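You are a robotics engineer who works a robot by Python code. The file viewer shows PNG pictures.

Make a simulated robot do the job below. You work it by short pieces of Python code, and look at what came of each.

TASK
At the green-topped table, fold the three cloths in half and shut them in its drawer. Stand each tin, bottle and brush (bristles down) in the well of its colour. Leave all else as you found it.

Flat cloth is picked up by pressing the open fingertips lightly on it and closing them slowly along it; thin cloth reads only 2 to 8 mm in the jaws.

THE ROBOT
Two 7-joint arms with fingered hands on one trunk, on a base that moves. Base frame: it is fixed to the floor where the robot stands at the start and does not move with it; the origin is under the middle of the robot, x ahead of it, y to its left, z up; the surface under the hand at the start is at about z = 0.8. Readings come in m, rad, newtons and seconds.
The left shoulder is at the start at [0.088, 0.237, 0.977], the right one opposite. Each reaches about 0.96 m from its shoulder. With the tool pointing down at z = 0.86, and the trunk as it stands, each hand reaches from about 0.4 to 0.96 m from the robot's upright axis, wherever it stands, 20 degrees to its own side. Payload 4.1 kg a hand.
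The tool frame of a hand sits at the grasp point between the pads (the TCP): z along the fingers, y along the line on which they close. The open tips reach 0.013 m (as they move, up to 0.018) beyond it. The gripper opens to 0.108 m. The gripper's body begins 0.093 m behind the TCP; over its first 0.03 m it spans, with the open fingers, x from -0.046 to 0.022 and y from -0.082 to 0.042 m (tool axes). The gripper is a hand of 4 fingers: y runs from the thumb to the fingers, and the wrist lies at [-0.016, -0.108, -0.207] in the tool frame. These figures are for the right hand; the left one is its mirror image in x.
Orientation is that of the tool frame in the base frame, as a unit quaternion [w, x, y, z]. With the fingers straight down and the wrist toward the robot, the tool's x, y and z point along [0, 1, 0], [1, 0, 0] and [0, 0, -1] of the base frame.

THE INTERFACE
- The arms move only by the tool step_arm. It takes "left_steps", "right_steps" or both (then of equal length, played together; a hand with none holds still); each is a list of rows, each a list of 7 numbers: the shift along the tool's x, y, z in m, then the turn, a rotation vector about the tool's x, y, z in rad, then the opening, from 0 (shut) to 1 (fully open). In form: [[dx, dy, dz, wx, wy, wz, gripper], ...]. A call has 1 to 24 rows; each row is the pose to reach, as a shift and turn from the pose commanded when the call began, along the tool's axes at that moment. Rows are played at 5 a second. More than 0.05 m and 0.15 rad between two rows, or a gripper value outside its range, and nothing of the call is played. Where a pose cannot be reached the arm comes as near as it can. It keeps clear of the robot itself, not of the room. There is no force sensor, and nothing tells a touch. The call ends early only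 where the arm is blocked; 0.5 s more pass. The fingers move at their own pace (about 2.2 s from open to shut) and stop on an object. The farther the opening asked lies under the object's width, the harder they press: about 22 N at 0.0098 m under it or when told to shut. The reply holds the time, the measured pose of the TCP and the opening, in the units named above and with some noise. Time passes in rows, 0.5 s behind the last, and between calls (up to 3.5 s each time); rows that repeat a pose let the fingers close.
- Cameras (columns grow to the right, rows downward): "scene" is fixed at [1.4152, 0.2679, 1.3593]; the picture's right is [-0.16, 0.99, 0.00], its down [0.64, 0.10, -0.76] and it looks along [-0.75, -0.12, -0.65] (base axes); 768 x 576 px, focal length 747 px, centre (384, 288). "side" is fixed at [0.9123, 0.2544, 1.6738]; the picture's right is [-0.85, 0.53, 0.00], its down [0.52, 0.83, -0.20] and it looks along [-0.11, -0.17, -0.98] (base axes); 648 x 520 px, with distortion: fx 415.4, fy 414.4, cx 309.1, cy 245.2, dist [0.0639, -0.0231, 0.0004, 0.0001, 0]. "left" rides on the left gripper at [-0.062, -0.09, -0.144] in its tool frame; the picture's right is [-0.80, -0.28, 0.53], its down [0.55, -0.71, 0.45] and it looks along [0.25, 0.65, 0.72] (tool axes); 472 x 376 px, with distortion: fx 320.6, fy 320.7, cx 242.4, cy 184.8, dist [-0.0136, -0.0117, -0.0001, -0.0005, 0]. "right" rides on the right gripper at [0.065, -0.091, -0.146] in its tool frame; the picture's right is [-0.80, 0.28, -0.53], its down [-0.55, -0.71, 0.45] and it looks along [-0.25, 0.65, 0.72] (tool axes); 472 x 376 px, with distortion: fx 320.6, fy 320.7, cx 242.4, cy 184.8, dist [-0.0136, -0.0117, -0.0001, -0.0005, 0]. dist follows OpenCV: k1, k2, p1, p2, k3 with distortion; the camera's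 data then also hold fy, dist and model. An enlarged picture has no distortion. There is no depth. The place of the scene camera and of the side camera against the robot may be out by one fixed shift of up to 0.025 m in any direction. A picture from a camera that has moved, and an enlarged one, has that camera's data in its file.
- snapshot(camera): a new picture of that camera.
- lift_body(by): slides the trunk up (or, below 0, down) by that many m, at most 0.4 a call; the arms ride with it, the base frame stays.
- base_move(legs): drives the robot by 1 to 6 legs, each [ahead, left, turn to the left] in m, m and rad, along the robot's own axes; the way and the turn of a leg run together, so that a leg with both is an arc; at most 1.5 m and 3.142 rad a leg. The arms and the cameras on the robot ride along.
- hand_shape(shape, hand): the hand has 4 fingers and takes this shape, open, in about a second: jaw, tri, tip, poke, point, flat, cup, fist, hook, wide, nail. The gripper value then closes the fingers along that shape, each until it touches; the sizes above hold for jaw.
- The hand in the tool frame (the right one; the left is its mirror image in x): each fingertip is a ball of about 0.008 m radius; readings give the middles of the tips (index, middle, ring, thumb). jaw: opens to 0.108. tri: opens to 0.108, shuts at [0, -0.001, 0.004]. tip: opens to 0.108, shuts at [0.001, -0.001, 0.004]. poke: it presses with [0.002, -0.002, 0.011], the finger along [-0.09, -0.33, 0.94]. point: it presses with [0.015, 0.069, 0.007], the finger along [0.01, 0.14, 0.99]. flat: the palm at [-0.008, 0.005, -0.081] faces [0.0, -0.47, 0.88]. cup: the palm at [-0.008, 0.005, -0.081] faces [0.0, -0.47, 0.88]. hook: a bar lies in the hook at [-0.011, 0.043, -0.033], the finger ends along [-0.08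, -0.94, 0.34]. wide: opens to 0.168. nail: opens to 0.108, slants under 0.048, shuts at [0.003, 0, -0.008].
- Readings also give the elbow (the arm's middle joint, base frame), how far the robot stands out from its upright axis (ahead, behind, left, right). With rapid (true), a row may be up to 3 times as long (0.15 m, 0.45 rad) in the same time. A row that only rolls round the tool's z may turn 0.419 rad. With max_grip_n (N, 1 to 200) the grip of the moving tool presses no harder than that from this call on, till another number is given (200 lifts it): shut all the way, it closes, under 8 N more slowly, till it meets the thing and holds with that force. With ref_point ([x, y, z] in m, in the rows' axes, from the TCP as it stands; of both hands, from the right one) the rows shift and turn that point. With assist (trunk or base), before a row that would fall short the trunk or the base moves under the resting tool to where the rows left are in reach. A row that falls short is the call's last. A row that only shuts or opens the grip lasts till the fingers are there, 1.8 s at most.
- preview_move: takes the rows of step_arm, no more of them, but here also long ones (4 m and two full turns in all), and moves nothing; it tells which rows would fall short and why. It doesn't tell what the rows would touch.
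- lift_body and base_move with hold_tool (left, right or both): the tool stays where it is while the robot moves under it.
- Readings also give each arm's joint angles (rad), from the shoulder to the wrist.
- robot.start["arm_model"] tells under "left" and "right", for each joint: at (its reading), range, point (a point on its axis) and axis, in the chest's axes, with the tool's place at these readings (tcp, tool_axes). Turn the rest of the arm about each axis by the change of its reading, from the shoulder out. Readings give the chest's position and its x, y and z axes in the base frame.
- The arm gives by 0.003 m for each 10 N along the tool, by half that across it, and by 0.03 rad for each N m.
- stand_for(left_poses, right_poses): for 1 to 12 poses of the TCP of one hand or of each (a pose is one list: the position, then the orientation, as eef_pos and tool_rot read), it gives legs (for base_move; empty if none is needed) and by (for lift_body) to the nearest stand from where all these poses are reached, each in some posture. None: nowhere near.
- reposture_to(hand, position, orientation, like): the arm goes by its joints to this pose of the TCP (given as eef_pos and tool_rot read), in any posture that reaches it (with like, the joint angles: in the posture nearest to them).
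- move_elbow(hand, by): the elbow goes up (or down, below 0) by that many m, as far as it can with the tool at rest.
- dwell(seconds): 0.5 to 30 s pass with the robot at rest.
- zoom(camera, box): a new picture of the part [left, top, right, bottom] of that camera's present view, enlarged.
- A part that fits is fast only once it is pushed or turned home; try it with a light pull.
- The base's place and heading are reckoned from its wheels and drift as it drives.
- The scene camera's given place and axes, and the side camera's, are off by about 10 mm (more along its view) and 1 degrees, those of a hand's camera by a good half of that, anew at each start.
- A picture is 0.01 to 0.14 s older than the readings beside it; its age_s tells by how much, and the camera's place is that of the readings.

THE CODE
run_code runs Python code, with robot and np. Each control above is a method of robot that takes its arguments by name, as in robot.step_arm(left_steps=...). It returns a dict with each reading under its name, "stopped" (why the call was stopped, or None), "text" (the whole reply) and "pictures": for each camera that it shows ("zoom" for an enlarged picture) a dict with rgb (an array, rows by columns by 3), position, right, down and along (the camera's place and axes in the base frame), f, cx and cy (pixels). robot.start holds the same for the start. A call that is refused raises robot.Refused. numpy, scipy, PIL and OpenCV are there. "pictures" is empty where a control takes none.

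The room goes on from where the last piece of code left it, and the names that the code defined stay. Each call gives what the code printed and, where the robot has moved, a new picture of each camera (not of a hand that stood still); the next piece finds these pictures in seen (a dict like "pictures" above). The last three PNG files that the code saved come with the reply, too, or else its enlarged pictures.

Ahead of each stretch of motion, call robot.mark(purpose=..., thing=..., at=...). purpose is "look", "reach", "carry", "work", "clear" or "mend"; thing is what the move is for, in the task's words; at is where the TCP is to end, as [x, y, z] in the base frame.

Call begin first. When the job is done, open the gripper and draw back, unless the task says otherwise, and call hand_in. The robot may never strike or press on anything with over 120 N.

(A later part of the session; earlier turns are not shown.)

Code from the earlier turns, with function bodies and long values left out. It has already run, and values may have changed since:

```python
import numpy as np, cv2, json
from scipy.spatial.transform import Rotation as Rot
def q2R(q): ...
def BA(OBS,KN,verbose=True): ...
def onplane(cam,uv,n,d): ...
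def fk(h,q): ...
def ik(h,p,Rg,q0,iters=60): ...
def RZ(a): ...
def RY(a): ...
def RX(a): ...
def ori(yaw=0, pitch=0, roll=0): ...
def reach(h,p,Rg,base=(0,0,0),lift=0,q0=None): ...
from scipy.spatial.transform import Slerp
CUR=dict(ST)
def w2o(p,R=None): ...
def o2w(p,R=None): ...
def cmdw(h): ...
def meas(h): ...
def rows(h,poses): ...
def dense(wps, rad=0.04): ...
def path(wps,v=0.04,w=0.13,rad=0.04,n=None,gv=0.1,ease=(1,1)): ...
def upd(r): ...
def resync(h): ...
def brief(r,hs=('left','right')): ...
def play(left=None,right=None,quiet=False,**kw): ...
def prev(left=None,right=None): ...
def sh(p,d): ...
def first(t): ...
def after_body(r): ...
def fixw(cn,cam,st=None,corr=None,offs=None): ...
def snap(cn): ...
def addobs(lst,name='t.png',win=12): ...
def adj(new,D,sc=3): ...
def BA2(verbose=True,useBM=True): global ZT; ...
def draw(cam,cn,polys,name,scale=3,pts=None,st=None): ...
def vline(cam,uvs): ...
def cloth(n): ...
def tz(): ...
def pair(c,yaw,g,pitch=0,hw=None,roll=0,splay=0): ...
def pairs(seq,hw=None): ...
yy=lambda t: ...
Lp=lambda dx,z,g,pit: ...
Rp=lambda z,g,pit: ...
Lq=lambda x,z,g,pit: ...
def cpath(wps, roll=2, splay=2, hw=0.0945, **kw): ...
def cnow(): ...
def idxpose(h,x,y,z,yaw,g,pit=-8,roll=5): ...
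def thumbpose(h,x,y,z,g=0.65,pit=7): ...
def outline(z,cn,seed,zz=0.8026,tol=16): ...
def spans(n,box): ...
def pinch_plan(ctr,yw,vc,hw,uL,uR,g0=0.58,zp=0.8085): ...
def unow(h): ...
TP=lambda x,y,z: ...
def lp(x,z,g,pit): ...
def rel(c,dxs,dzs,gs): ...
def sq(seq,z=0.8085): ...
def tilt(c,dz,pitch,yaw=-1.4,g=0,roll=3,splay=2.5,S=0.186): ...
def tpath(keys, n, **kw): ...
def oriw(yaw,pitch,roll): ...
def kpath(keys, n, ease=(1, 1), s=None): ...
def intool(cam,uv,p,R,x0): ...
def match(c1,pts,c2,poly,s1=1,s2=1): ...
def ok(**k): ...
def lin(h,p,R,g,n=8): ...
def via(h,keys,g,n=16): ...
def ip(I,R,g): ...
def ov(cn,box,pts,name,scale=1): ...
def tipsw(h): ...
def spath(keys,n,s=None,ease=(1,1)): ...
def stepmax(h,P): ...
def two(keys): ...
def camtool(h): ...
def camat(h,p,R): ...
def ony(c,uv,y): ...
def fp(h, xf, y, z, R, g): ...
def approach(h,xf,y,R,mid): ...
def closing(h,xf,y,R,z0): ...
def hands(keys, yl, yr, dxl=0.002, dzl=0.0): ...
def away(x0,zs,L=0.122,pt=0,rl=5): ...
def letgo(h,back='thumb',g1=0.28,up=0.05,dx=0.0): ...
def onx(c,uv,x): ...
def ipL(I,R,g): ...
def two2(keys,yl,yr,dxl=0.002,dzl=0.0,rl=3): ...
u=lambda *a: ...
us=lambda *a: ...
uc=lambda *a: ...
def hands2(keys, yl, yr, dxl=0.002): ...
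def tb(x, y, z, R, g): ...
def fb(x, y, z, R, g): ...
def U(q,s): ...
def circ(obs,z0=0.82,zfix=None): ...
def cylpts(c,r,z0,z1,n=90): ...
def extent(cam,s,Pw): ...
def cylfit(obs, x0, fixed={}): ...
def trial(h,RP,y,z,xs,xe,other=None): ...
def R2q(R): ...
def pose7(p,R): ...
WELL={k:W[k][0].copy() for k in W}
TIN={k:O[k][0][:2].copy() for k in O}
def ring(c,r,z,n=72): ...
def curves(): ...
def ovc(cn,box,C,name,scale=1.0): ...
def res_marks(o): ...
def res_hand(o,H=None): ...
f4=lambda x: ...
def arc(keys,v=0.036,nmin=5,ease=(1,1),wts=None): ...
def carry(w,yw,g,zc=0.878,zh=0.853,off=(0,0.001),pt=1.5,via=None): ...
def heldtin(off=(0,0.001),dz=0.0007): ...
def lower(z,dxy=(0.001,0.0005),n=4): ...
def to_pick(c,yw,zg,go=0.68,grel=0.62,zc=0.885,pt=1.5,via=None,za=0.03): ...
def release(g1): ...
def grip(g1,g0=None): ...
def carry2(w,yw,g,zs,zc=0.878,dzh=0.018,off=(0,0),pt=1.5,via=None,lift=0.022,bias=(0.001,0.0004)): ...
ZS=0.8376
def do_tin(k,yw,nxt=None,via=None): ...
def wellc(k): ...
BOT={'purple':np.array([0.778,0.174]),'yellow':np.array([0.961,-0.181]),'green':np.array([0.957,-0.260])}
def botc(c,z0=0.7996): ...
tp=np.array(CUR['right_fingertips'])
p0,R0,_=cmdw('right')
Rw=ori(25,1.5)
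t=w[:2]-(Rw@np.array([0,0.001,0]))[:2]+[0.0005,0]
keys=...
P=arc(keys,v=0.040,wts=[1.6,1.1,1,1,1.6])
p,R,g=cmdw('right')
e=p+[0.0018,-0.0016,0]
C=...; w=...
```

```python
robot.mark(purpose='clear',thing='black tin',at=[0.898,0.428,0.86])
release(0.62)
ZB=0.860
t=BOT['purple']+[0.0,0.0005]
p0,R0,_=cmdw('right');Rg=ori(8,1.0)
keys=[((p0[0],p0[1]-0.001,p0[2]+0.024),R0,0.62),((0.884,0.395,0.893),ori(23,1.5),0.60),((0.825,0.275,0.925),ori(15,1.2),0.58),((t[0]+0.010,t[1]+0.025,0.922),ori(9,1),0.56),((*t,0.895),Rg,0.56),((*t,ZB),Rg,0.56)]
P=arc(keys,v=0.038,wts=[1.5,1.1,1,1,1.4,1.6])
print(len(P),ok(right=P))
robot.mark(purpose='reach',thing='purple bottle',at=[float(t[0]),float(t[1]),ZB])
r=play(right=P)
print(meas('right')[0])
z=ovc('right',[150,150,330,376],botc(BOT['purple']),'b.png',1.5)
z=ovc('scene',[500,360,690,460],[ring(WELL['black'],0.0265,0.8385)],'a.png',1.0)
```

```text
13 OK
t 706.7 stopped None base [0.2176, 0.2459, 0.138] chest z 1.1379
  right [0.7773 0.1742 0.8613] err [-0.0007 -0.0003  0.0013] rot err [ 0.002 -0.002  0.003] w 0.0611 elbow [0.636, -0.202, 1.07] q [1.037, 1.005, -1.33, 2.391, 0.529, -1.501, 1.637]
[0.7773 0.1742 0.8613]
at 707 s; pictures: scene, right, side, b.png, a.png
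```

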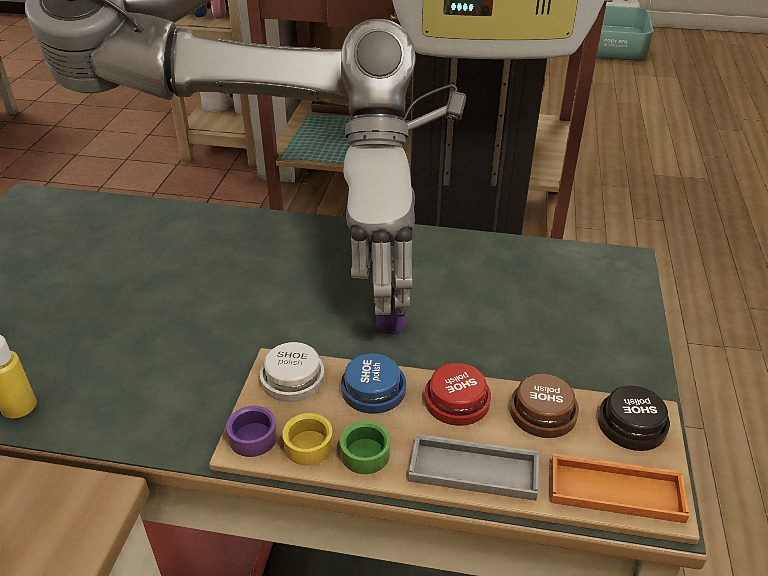

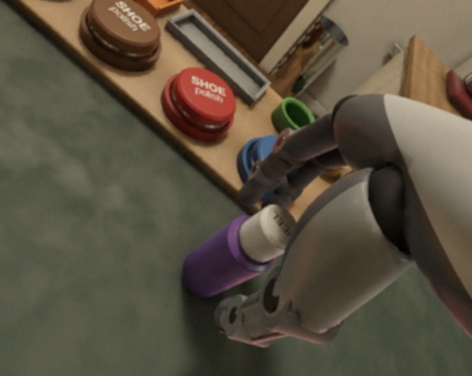

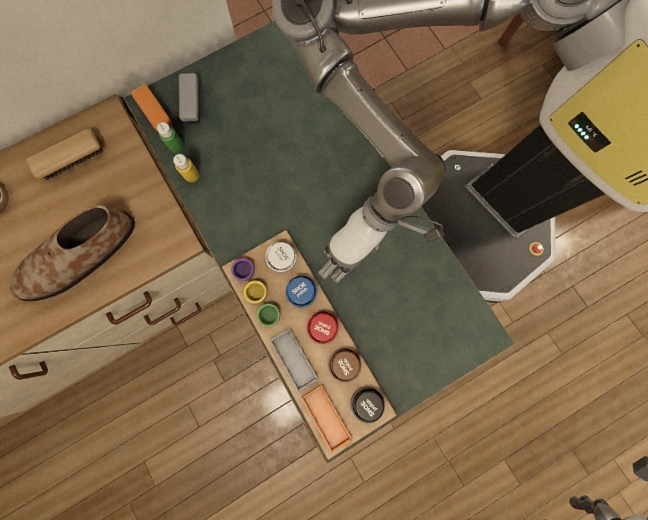

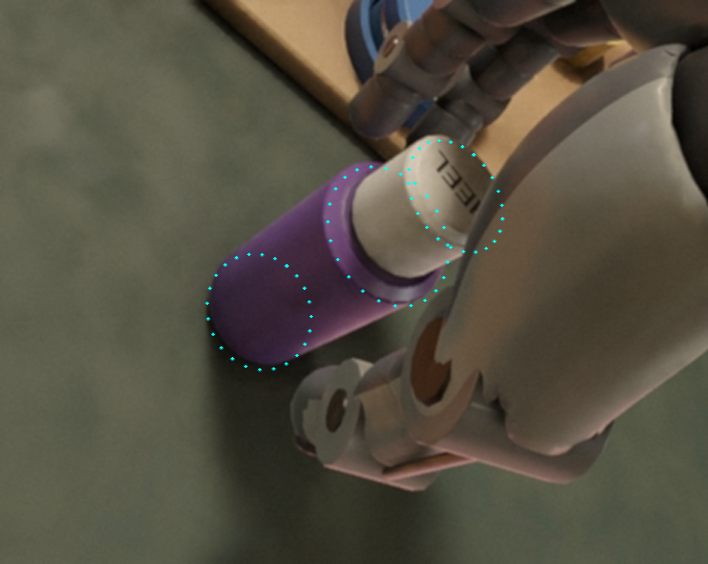

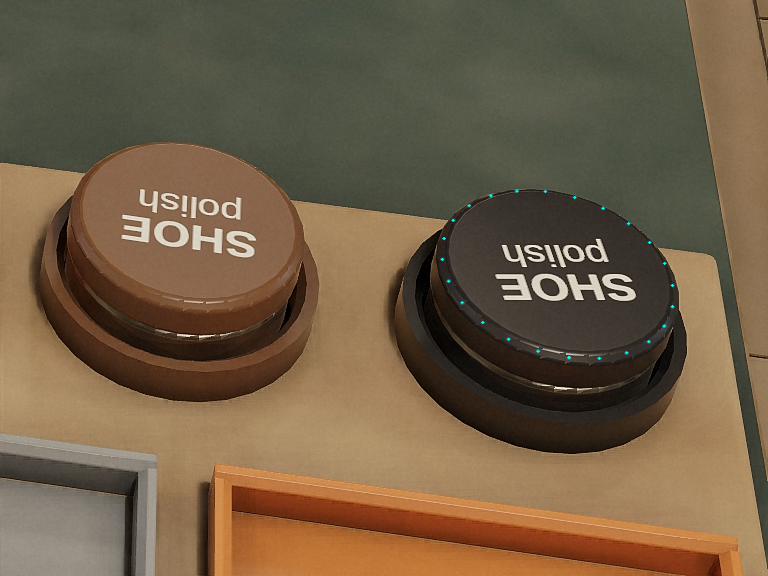

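```python
r=grip(0.20)
print(meas('right')[0])
z=ovc('right',[150,150,330,376],botc(BOT['purple']),'b.png',1.5)
c1=ovc('scene',[345,245,440,345],botc(BOT['purple']),'a.png',1.0)
```

```text
t 709.0 stopped None base [0.2176, 0.2459, 0.138] chest z 1.1378
  right [0.7773 0.1744 0.8615] err [-0.0007 -0.0001  0.0015] rot err [ 0.002 -0.002  0.003] w 0.0288 elbow [0.636, -0.202, 1.07] q [1.037, 1.005, -1.33, 2.391, 0.529, -1.503, 1.639]
[[0.0084, 0.0219, 0.0041], [-0.01, 0.021, 0.0045], [-0.0275, -0.0071, -0.0672], [-0.0012, -0.0211, 0.0022]]
[0.7773 0.1744 0.8615]
at 709 s; pictures: scene, right, side, b.png, a.png
```

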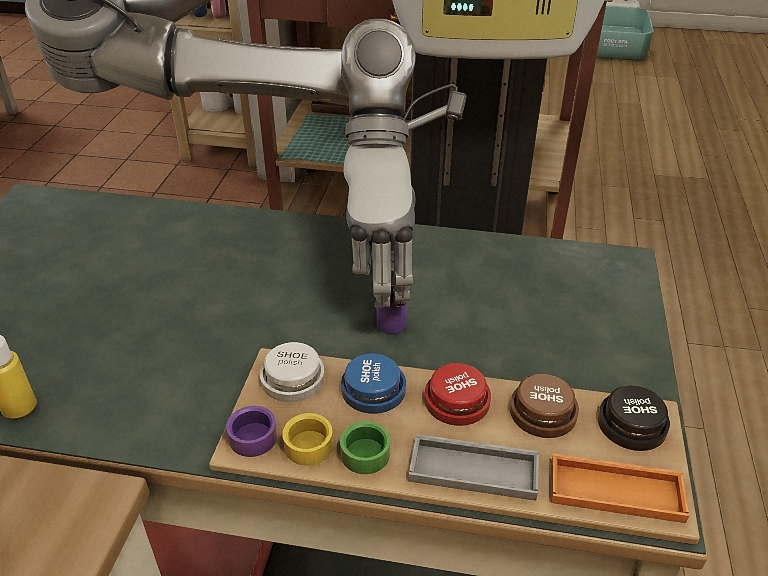

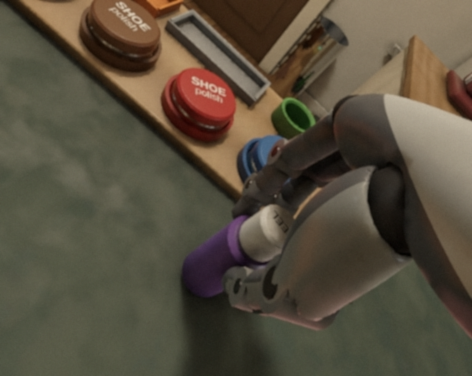

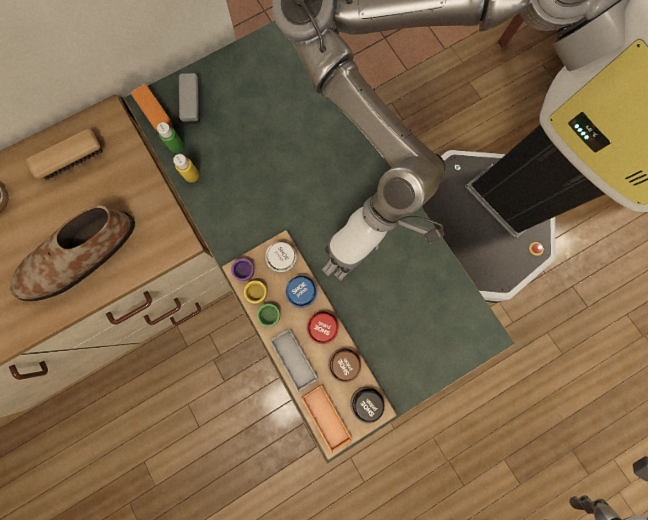

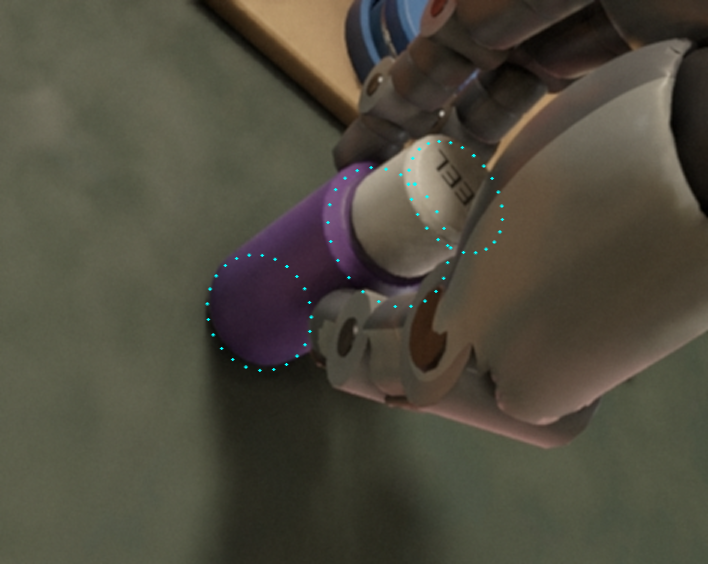

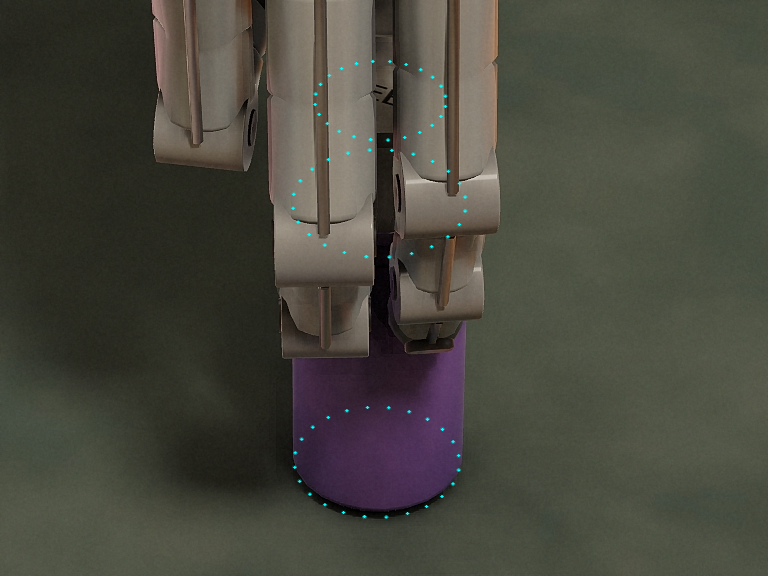

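```python
HB={}
def attach(c,z0=0.7996):
    p,R=meas('right');HB['o']=R.T@(np.array([c[0],c[1],z0])-p);HB['Q']=R.T;print('in hand',np.round(HB['o'],4))
def heldpose():
    p,R=meas('right');return p+R@HB['o'],R@HB['Q']
def heldbot():
    b,Q=heldpose();return [b+C@Q.T for C in botc([0,0],0.0)]
def bwell(k):
    w=WELL[k];return [ring(w,w[3],w[2]),ring(w,0.018,w[2]-0.002)]
def tcp_for(b,R): return np.array(b,float)-R@HB['o']
attach(BOT['purple']+[0,0.0004])
w=WELL['purple'];p0,R0,g=cmdw('right');Rw=ori(5,1.0)
h=tcp_for([w[0],w[1]-0.0003,0.8375],Rw);u_=(h-p0)[:2]/np.linalg.norm((h-p0)[:2])
keys=[((*(p0[:2]+u_*0.003),p0[2]+0.025),R0,g),((*(p0[:2]+u_*0.045),0.916),R0,g),((*((p0+h)[:2]/2),0.926),ori(6.5,1),g),((*(h[:2]-u_*0.028),0.918),Rw,g),(h,Rw,g)]
P=arc(keys,v=0.034,wts=[1.5,1.1,1,1,1.6])
print(len(P),ok(right=P))
robot.mark(purpose='carry',thing='purple bottle',at=[float(w[0]),float(w[1]),0.874])
r=play(right=P)
print(heldpose()[0],w)
z=ovc('right',[150,150,330,376],bwell('purple')+heldbot(),'b.png',1.6)
c1=ovc('scene',[195,350,305,465],bwell('purple')+heldbot(),'a.png',1.3)
```

```text
in hand [-0.0002 -0.0006  0.0619]
11 OK
t 711.9 stopped None base [0.2176, 0.2459, 0.138] chest z 1.1374
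  right [0.9703 0.0682 0.9007] err [-0.0002 -0.001   0.0013] rot err [-0.002  0.002  0.002] w 0.0291 elbow [0.631, -0.219, 1.118] q [1.129, 1.103, -1.204, 1.854, 0.841, -1.129, 1.192]
[0.9707 0.0679 0.8388] [0.971  0.0694 0.8323 0.0234]
at 712 s; pictures: scene, right, side, b.png, a.png
```

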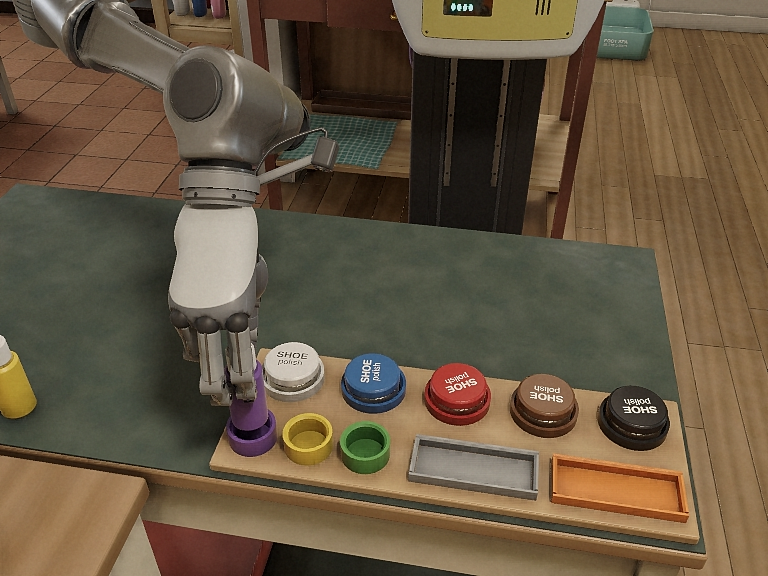

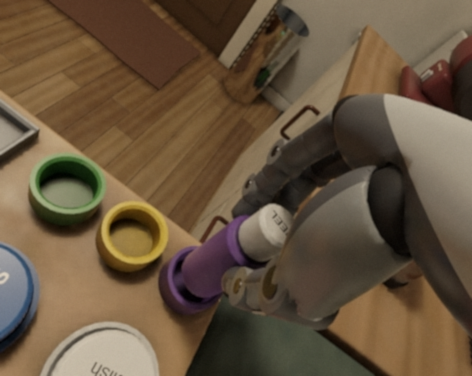

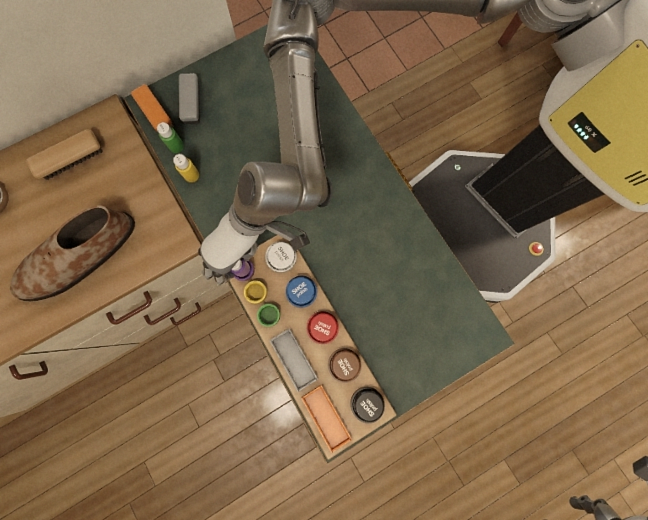

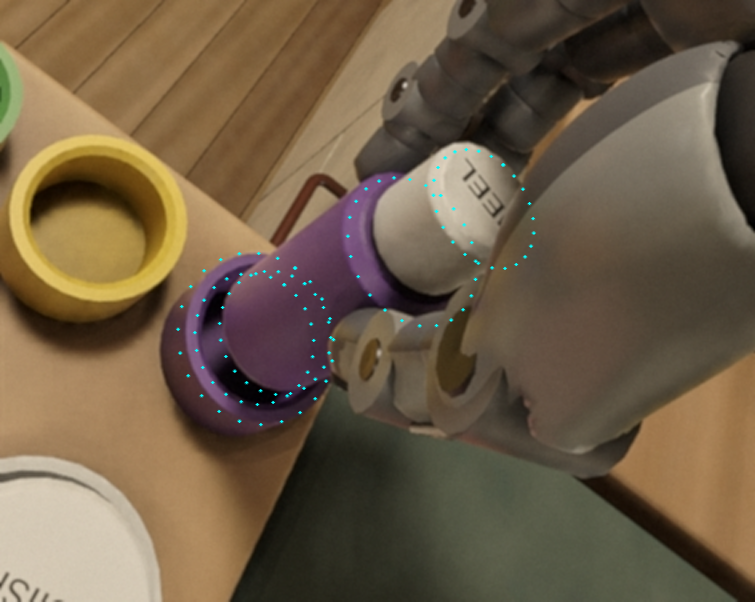

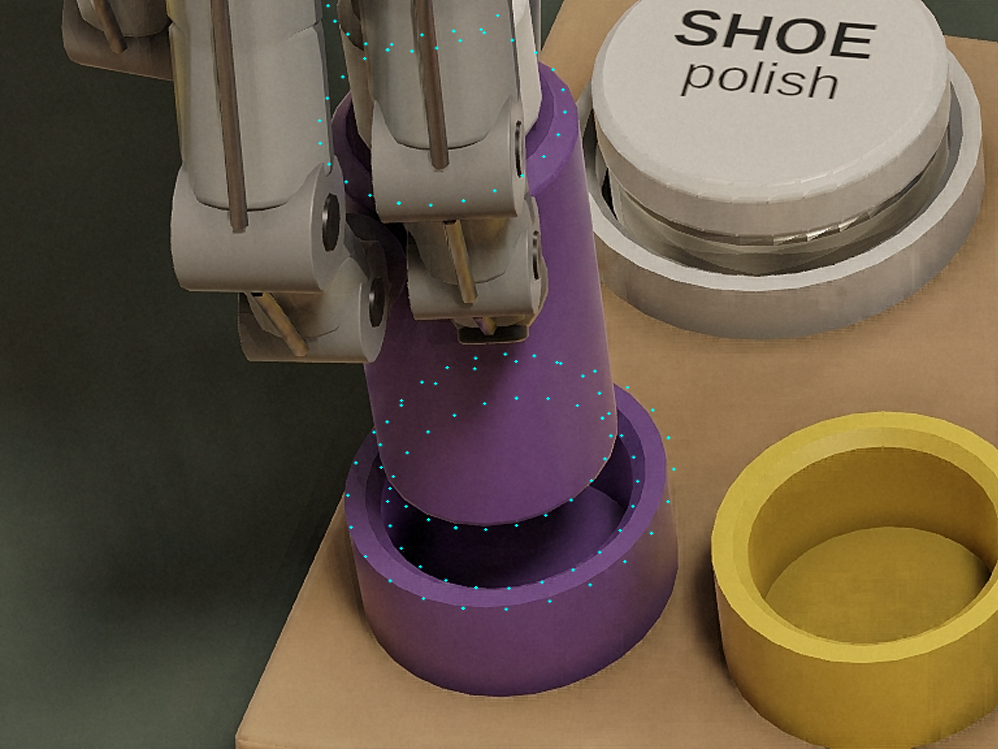

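```python
def sink(z,dxy=(0,0),fr=(0.15,0.4,0.7,0.92,1)):
    p,R,g=cmdw('right');e=np.array([p[0]+dxy[0],p[1]+dxy[1],z])
    r=play(right=[(np.array([e[0],e[1],p[2]+(z-p[2])*t]),R,g) for t in fr]);return r
r=sink(0.8732,(0.0003,0.0003))
print(heldpose()[0],w)
z=ovc('right',[150,150,330,376],bwell('purple')+heldbot(),'b.png',1.4)
c1=ovc('scene',[195,350,305,465],bwell('purple')+heldbot(),'a.png',1.0)
```

```text
t 713.4 stopped None base [0.2176, 0.2459, 0.138] chest z 1.1372
  right [0.9705 0.0694 0.8745] err [-0.0003 -0.0001  0.0013] rot err [-0.002  0.002  0.002] w 0.0291 elbow [0.632, -0.217, 1.105] q [1.101, 1.086, -1.232, 1.834, 0.792, -1.094, 1.216]
[0.9709 0.0691 0.8126] [0.971  0.0694 0.8323 0.0234]
at 713 s; pictures: scene, right, side, b.png, a.png
```

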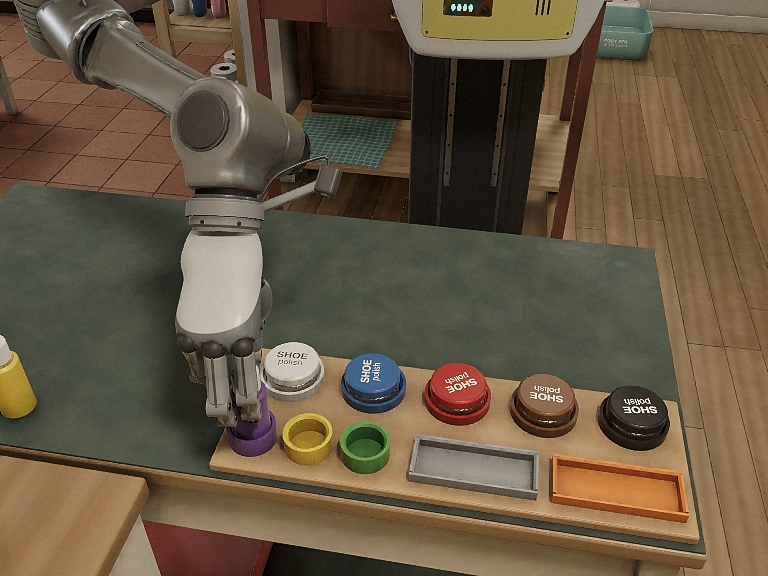

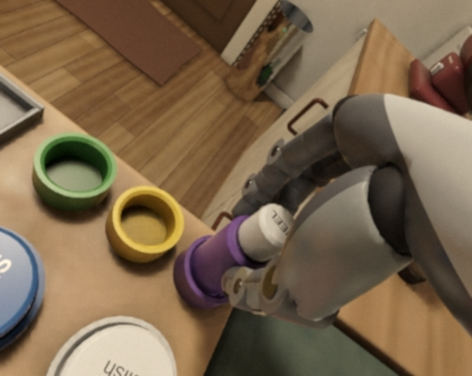

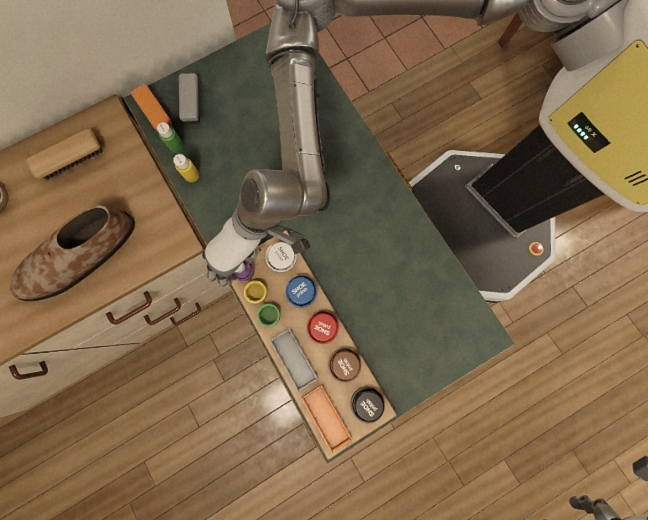

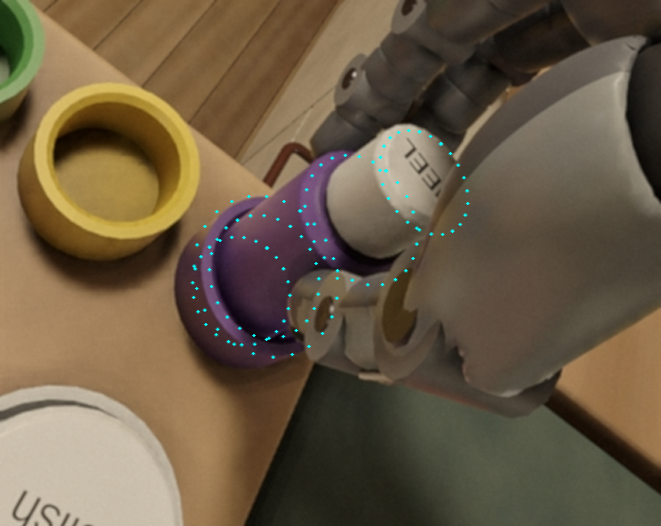

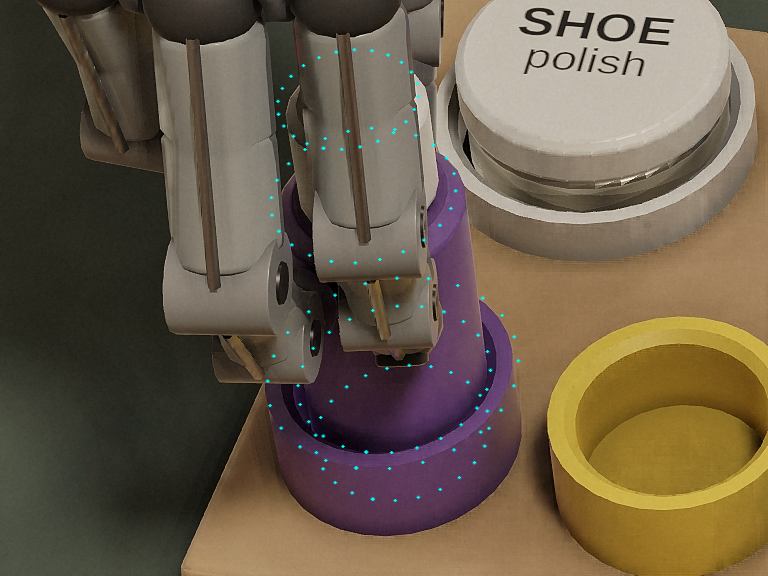

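```python
robot.mark(purpose='clear',thing='purple bottle',at=[0.97,0.069,0.91])
release(0.48)
t=BOT['yellow']+[0.0,0.0002]
p0,R0,_=cmdw('right');Rg=ori(2,1.0)
keys=[((p0[0],p0[1]-0.001,p0[2]+0.028),R0,0.54),((p0[0]-0.001,p0[1]-0.028,0.928),R0,0.56),((0.966,-0.06,0.932),ori(3.5,1),0.56),((t[0]+0.001,t[1]+0.026,0.921),Rg,0.56),((*t,0.894),Rg,0.56),((*t,ZB),Rg,0.56)]
P=arc(keys,v=0.038,wts=[1.4,1.1,1,1,1.4,1.6])
print(len(P),ok(right=P))
robot.mark(purpose='reach',thing='yellow bottle',at=[float(t[0]),float(t[1]),ZB])
r=play(right=P)
print(meas('right')[0])
z=ovc('right',[150,150,472,376],botc(BOT['yellow'])+botc(BOT['green']),'b.png',2.0)
z=ovc('scene',[195,350,305,465],botc(WELL['purple'],0.8125),'a.png',1.0)
```

```text
12 OK
t 718.6 stopped None base [0.2176, 0.2459, 0.138] chest z 1.137
  right [ 0.9609 -0.1816  0.8608] err [-0.0001 -0.0008  0.0008] rot err [0.001 0.002 0.005] w 0.0592 elbow [0.53, -0.309, 1.147] q [0.923, 1.447, -1.203, 1.698, 1.049, -0.71, 0.848]
[ 0.9609 -0.1816  0.8608]
at 719 s; pictures: scene, right, side, b.png, a.png
```

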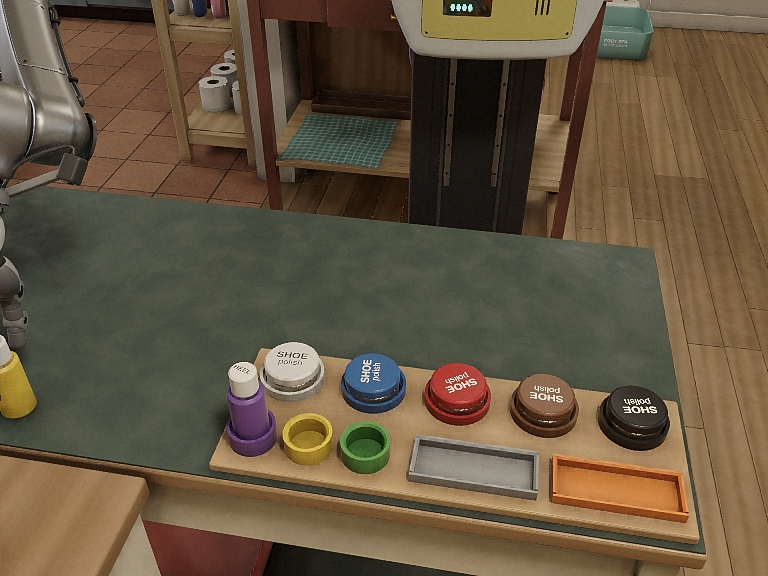

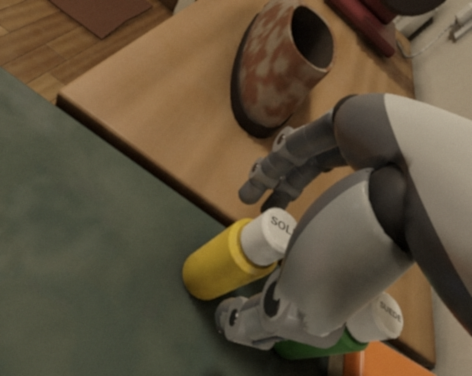

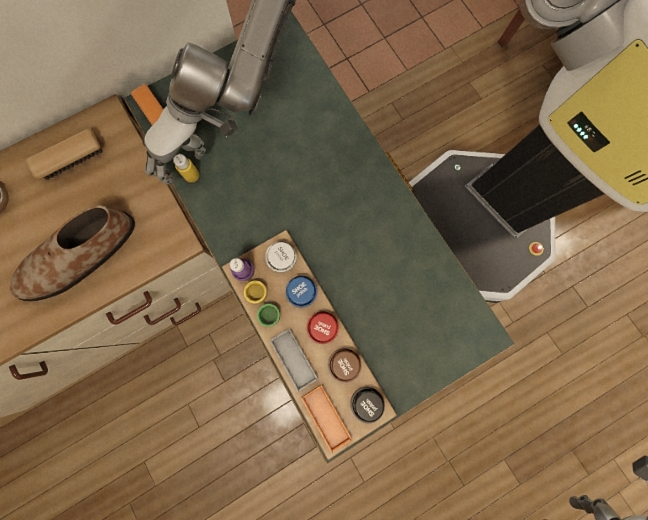

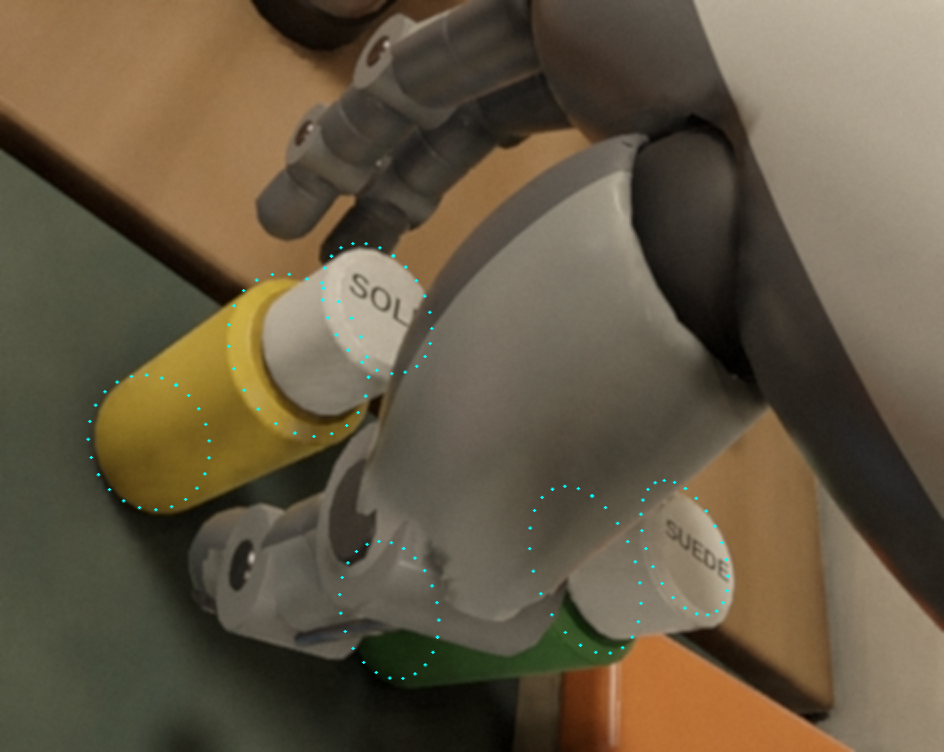

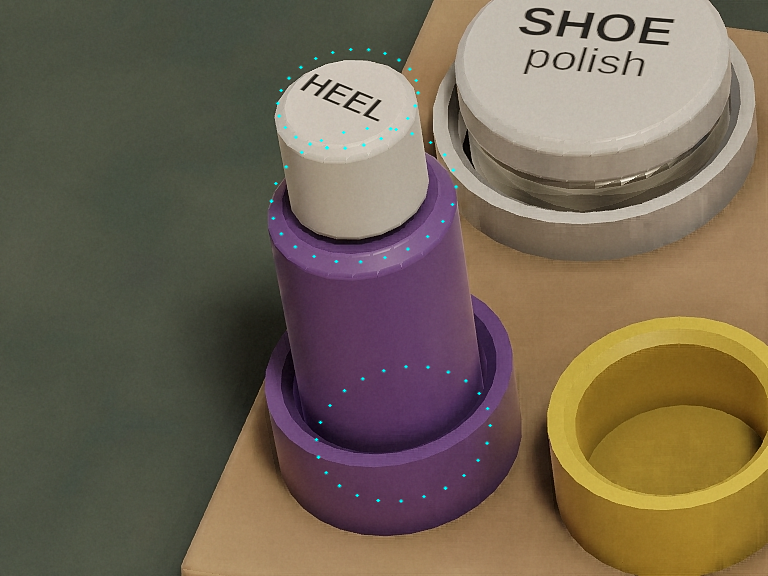

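```python
r=grip(0.20)
tp=np.array(CUR['right_fingertips'])
assert abs(tp[0,1]-tp[3,1]-0.043)<0.003
p,R=meas('right');attach((p+R@np.array([-0.0002,0.0005,0]))[:2])
def carry_bottle(k,yw,mid):
    w=WELL[k];p0,R0,g=cmdw('right');Rw=ori(yw,1.0)
    h=tcp_for([w[0],w[1]-0.0006,0.8375],Rw)
    keys=[((p0[0]-0.001,p0[1]+0.003,p0[2]+0.022),R0,g)]
    sl=Slerp([0,1],Rot.from_matrix([R0,Rw]))
    for q,f in mid: keys.append((q,sl(f).as_matrix(),g))
    keys+=[((h[0]-0.02,h[1]-0.002,0.918),Rw,g),(h,Rw,g)]
    return arc(keys,v=0.036,wts=[1.5]+[1]*len(mid)+[1.2,1.7])
P=carry_bottle('yellow',8,[((0.945,-0.125,0.912),0.15),((0.912,0.0,0.93),0.55),((0.914,0.095,0.93),0.9)])
print(len(P),ok(right=P))
pp=np.array([p[0] for p in P]);print(np.round(pp,3)); print('min dist purple',np.linalg.norm(pp[:,:2]-WELL['purple'][:2],axis=1).min())
z=ovc('right',[150,150,330,376],heldbot(),'b.png',1.4)
```

```text
t 721.3 stopped None base [0.2177, 0.2459, 0.138] chest z 1.137
  right [ 0.961  -0.1813  0.8608] err [ 0.     -0.0005  0.0008] rot err [-0.     0.     0.005] w 0.0262 elbow [0.53, -0.309, 1.147] q [0.923, 1.447, -1.203, 1.698, 1.047, -0.709, 0.848]
[[0.0099, 0.0194, 0.0036], [-0.0098, 0.0213, 0.004], [-0.0275, -0.0086, -0.0661], [-0.0007, -0.0223, 0.0028]]
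in hand [-0.0002 -0.0005  0.0612]
14 OK
[[ 0.961 -0.18   0.87 ]
 [ 0.959 -0.175  0.887]
 [ 0.951 -0.146  0.905]
 [ 0.941 -0.112  0.915]
 [ 0.93  -0.08   0.922]
 [ 0.919 -0.047  0.927]
 [ 0.913 -0.013  0.93 ]
 [ 0.912  0.022  0.93 ]
 [ 0.913  0.06   0.93 ]
 [ 0.914  0.091  0.93 ]
 [ 0.93   0.112  0.926]
 [ 0.955  0.122  0.916]
 [ 0.967  0.123  0.905]
 [ 0.972  0.124  0.899]]
min dist purple 0.054106843809192784
at 721 s; pictures: scene, right, side, b.png
```

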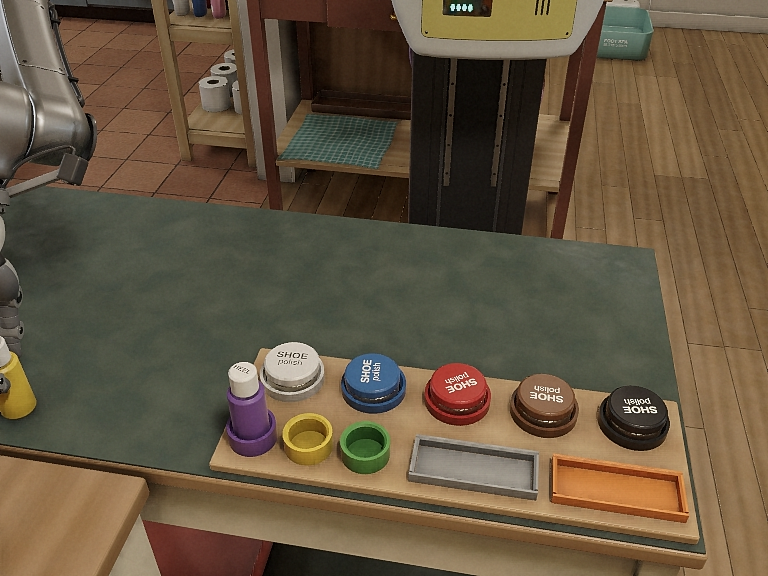

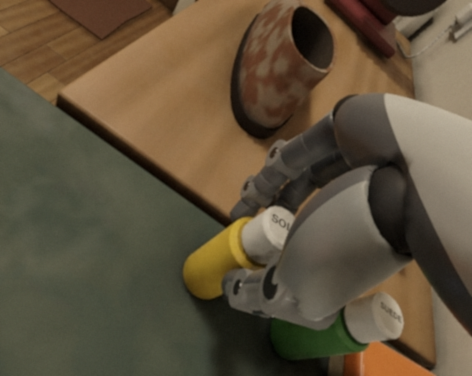

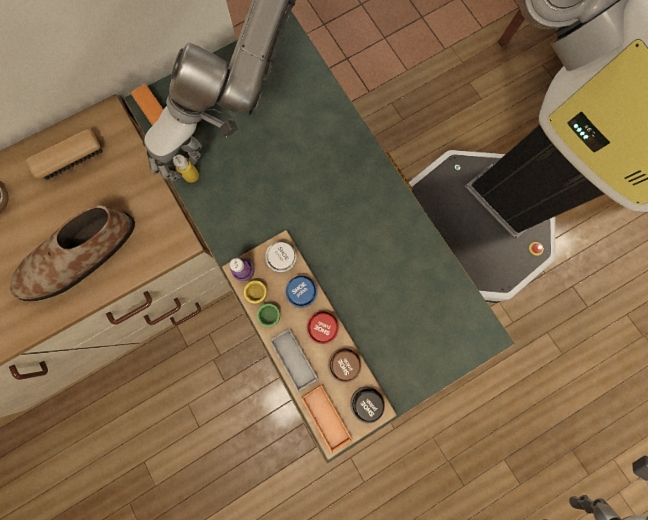

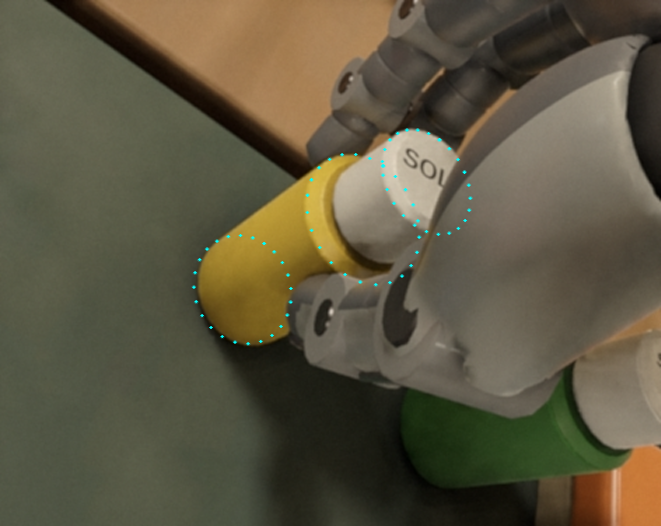

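```python
w=WELL['yellow']
robot.mark(purpose='carry',thing='yellow bottle',at=[float(w[0]),float(w[1]),0.873])
r=play(right=P)
print(heldpose()[0],w)
z=ovc('right',[150,150,330,376],bwell('yellow')+heldbot(),'b.png',1.6)
c1=ovc('scene',[230,350,350,475],bwell('yellow')+heldbot(),'a.png',1.3)
```

```text
t 725.4 stopped None base [0.2176, 0.2459, 0.138] chest z 1.1351
  right [0.9713 0.124  0.8996] err [-0.0004  0.0005  0.0009] rot err [-0.001  0.     0.003] w 0.0266 elbow [0.654, -0.186, 1.108] q [1.171, 1.004, -1.22, 1.831, 0.826, -1.164, 1.201]
[0.9719 0.1238 0.8384] [0.9722 0.124  0.8324 0.0234]
at 725 s; pictures: scene, right, side, b.png, a.png
```

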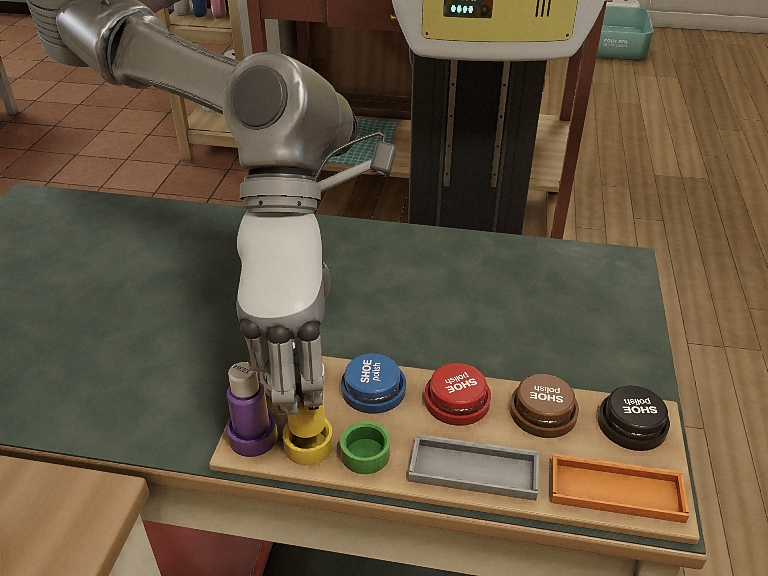

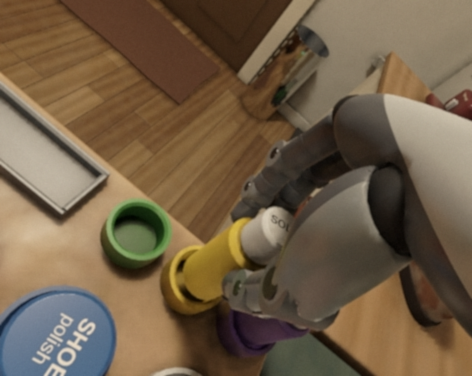

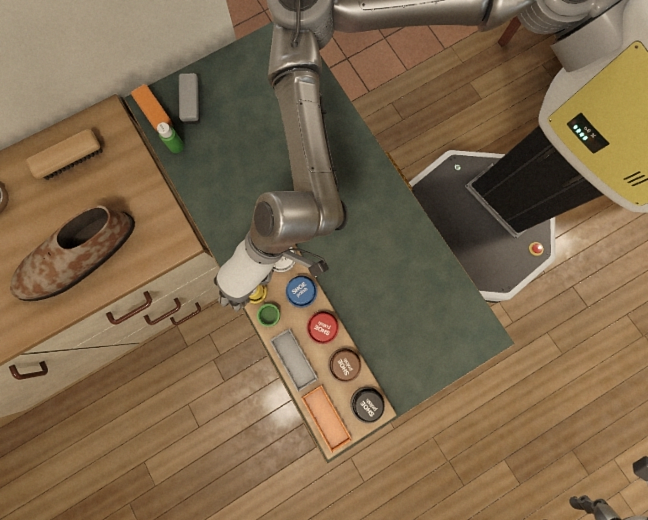

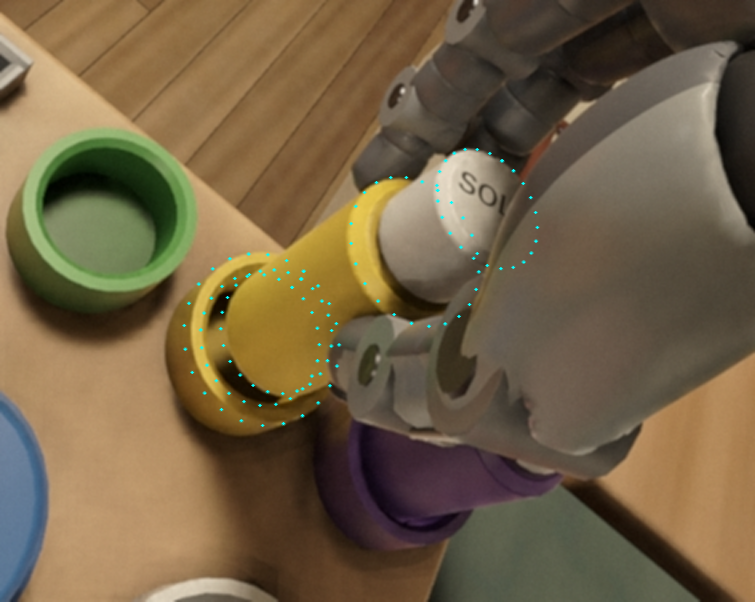

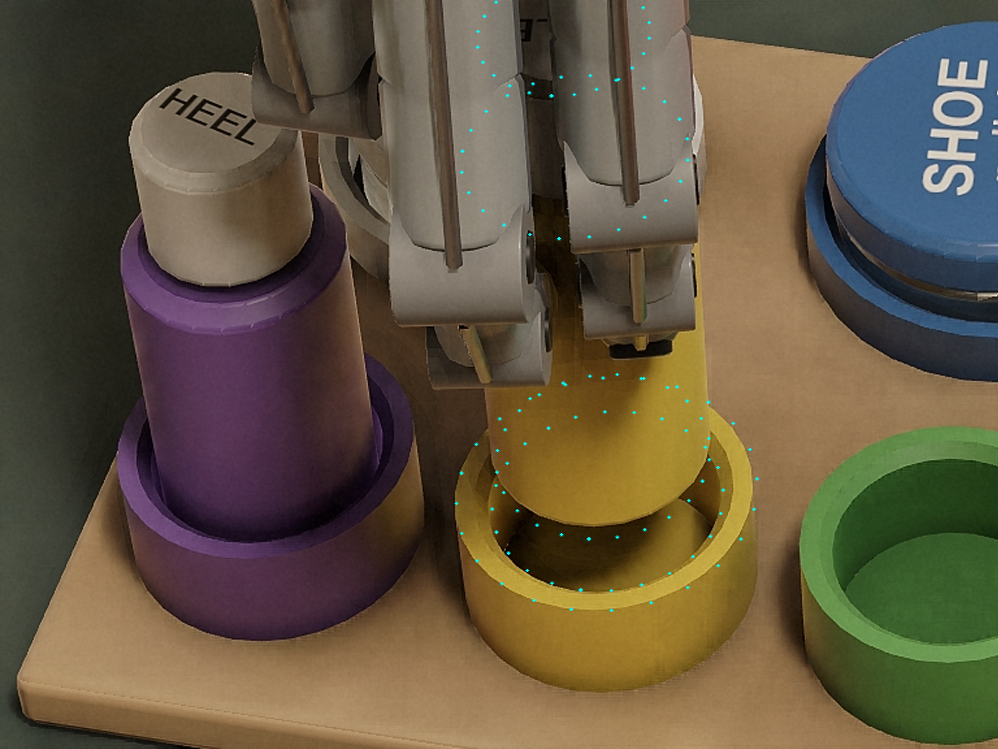

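```python
r=sink(0.8728,(0.0006,0.0))
print(heldpose()[0],w)
z=ovc('right',[150,150,330,376],bwell('yellow')+heldbot(),'b.png',1.4)
c1=ovc('scene',[230,350,350,475],bwell('yellow')+heldbot(),'a.png',1.0)
```

```text
t 726.9 stopped None base [0.2176, 0.2459, 0.138] chest z 1.1377
  right [0.972  0.1232 0.8737] err [-0.0003 -0.0003  0.0009] rot err [-0.001 -0.002  0.003] w 0.0272 elbow [0.653, -0.185, 1.097] q [1.136, 0.986, -1.246, 1.808, 0.777, -1.126, 1.22]
[0.9727 0.123  0.8125] [0.9722 0.124  0.8324 0.0234]
at 727 s; pictures: scene, right, side, b.png, a.png
```

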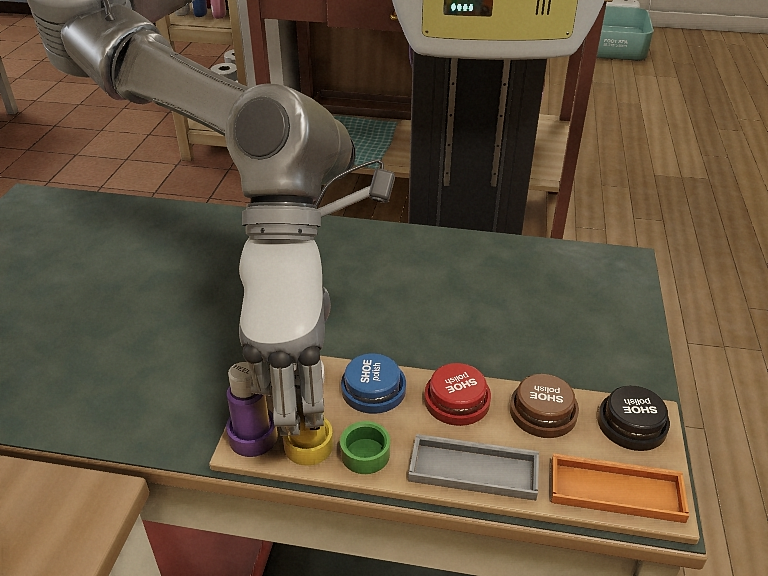

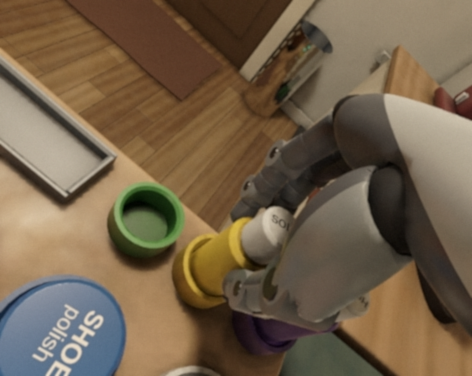

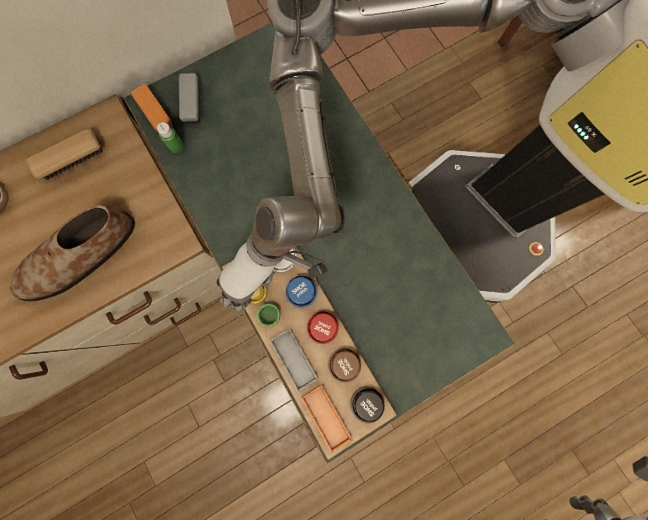

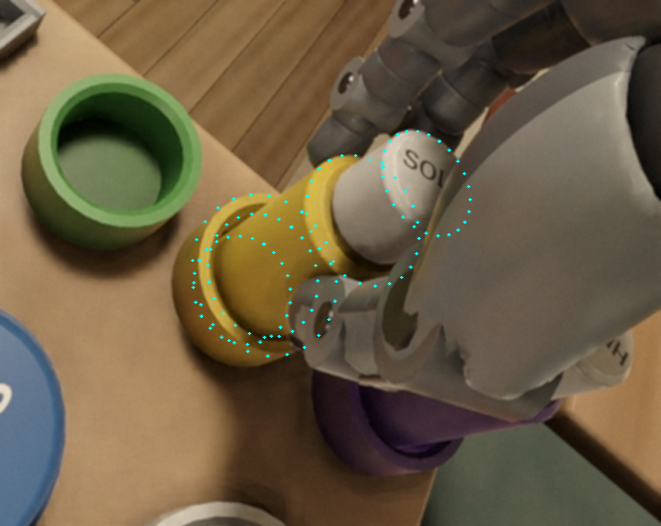

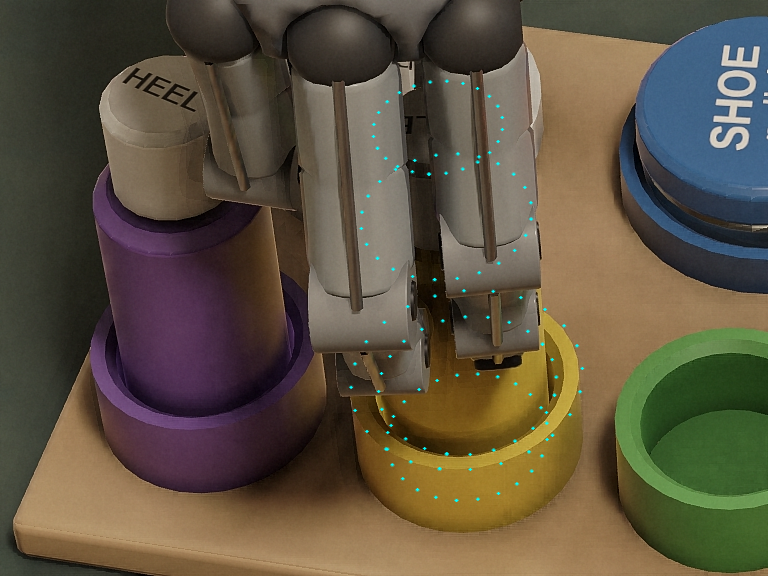

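```python
robot.mark(purpose='clear',thing='yellow bottle',at=[0.972,0.123,0.92])
release(0.48)
t=np.array([0.9564,-0.2597])
p0,R0,_=cmdw('right');Rg=ori(0,1.0)
keys=[((p0[0],p0[1],p0[2]+0.032),R0,0.54),((p0[0]-0.001,p0[1]-0.022,0.936),R0,0.56),((0.966,-0.06,0.94),ori(4,1),0.56),((t[0]+0.001,t[1]+0.028,0.921),Rg,0.56),((*t,0.894),Rg,0.56),((*t,ZB),Rg,0.56)]
P=arc(keys,v=0.040,wts=[1.4,1.2,1,1,1.4,1.6])
print(len(P),ok(right=P))
robot.mark(purpose='reach',thing='green bottle',at=[float(t[0]),float(t[1]),ZB])
r=play(right=P)
print(meas('right')[0])
cG1=ovc('right',[150,150,472,376],botc(BOT['green']),'b.png',2.0)
z=ovc('scene',[215,350,345,475],botc(WELL['yellow'],0.8125),'a.png',1.0)
```

```text
15 OK
t 732.8 stopped None base [0.2176, 0.2459, 0.138] chest z 1.1374
  right [ 0.9558 -0.2607  0.8615] err [-0.0006 -0.001   0.0015] rot err [-0.001  0.002  0.001] w 0.0589 elbow [0.512, -0.319, 1.156] q [0.883, 1.503, -1.183, 1.58, 1.216, -0.635, 0.654]
[ 0.9558 -0.2607  0.8615]
at 733 s; pictures: scene, right, side, b.png, a.png
```

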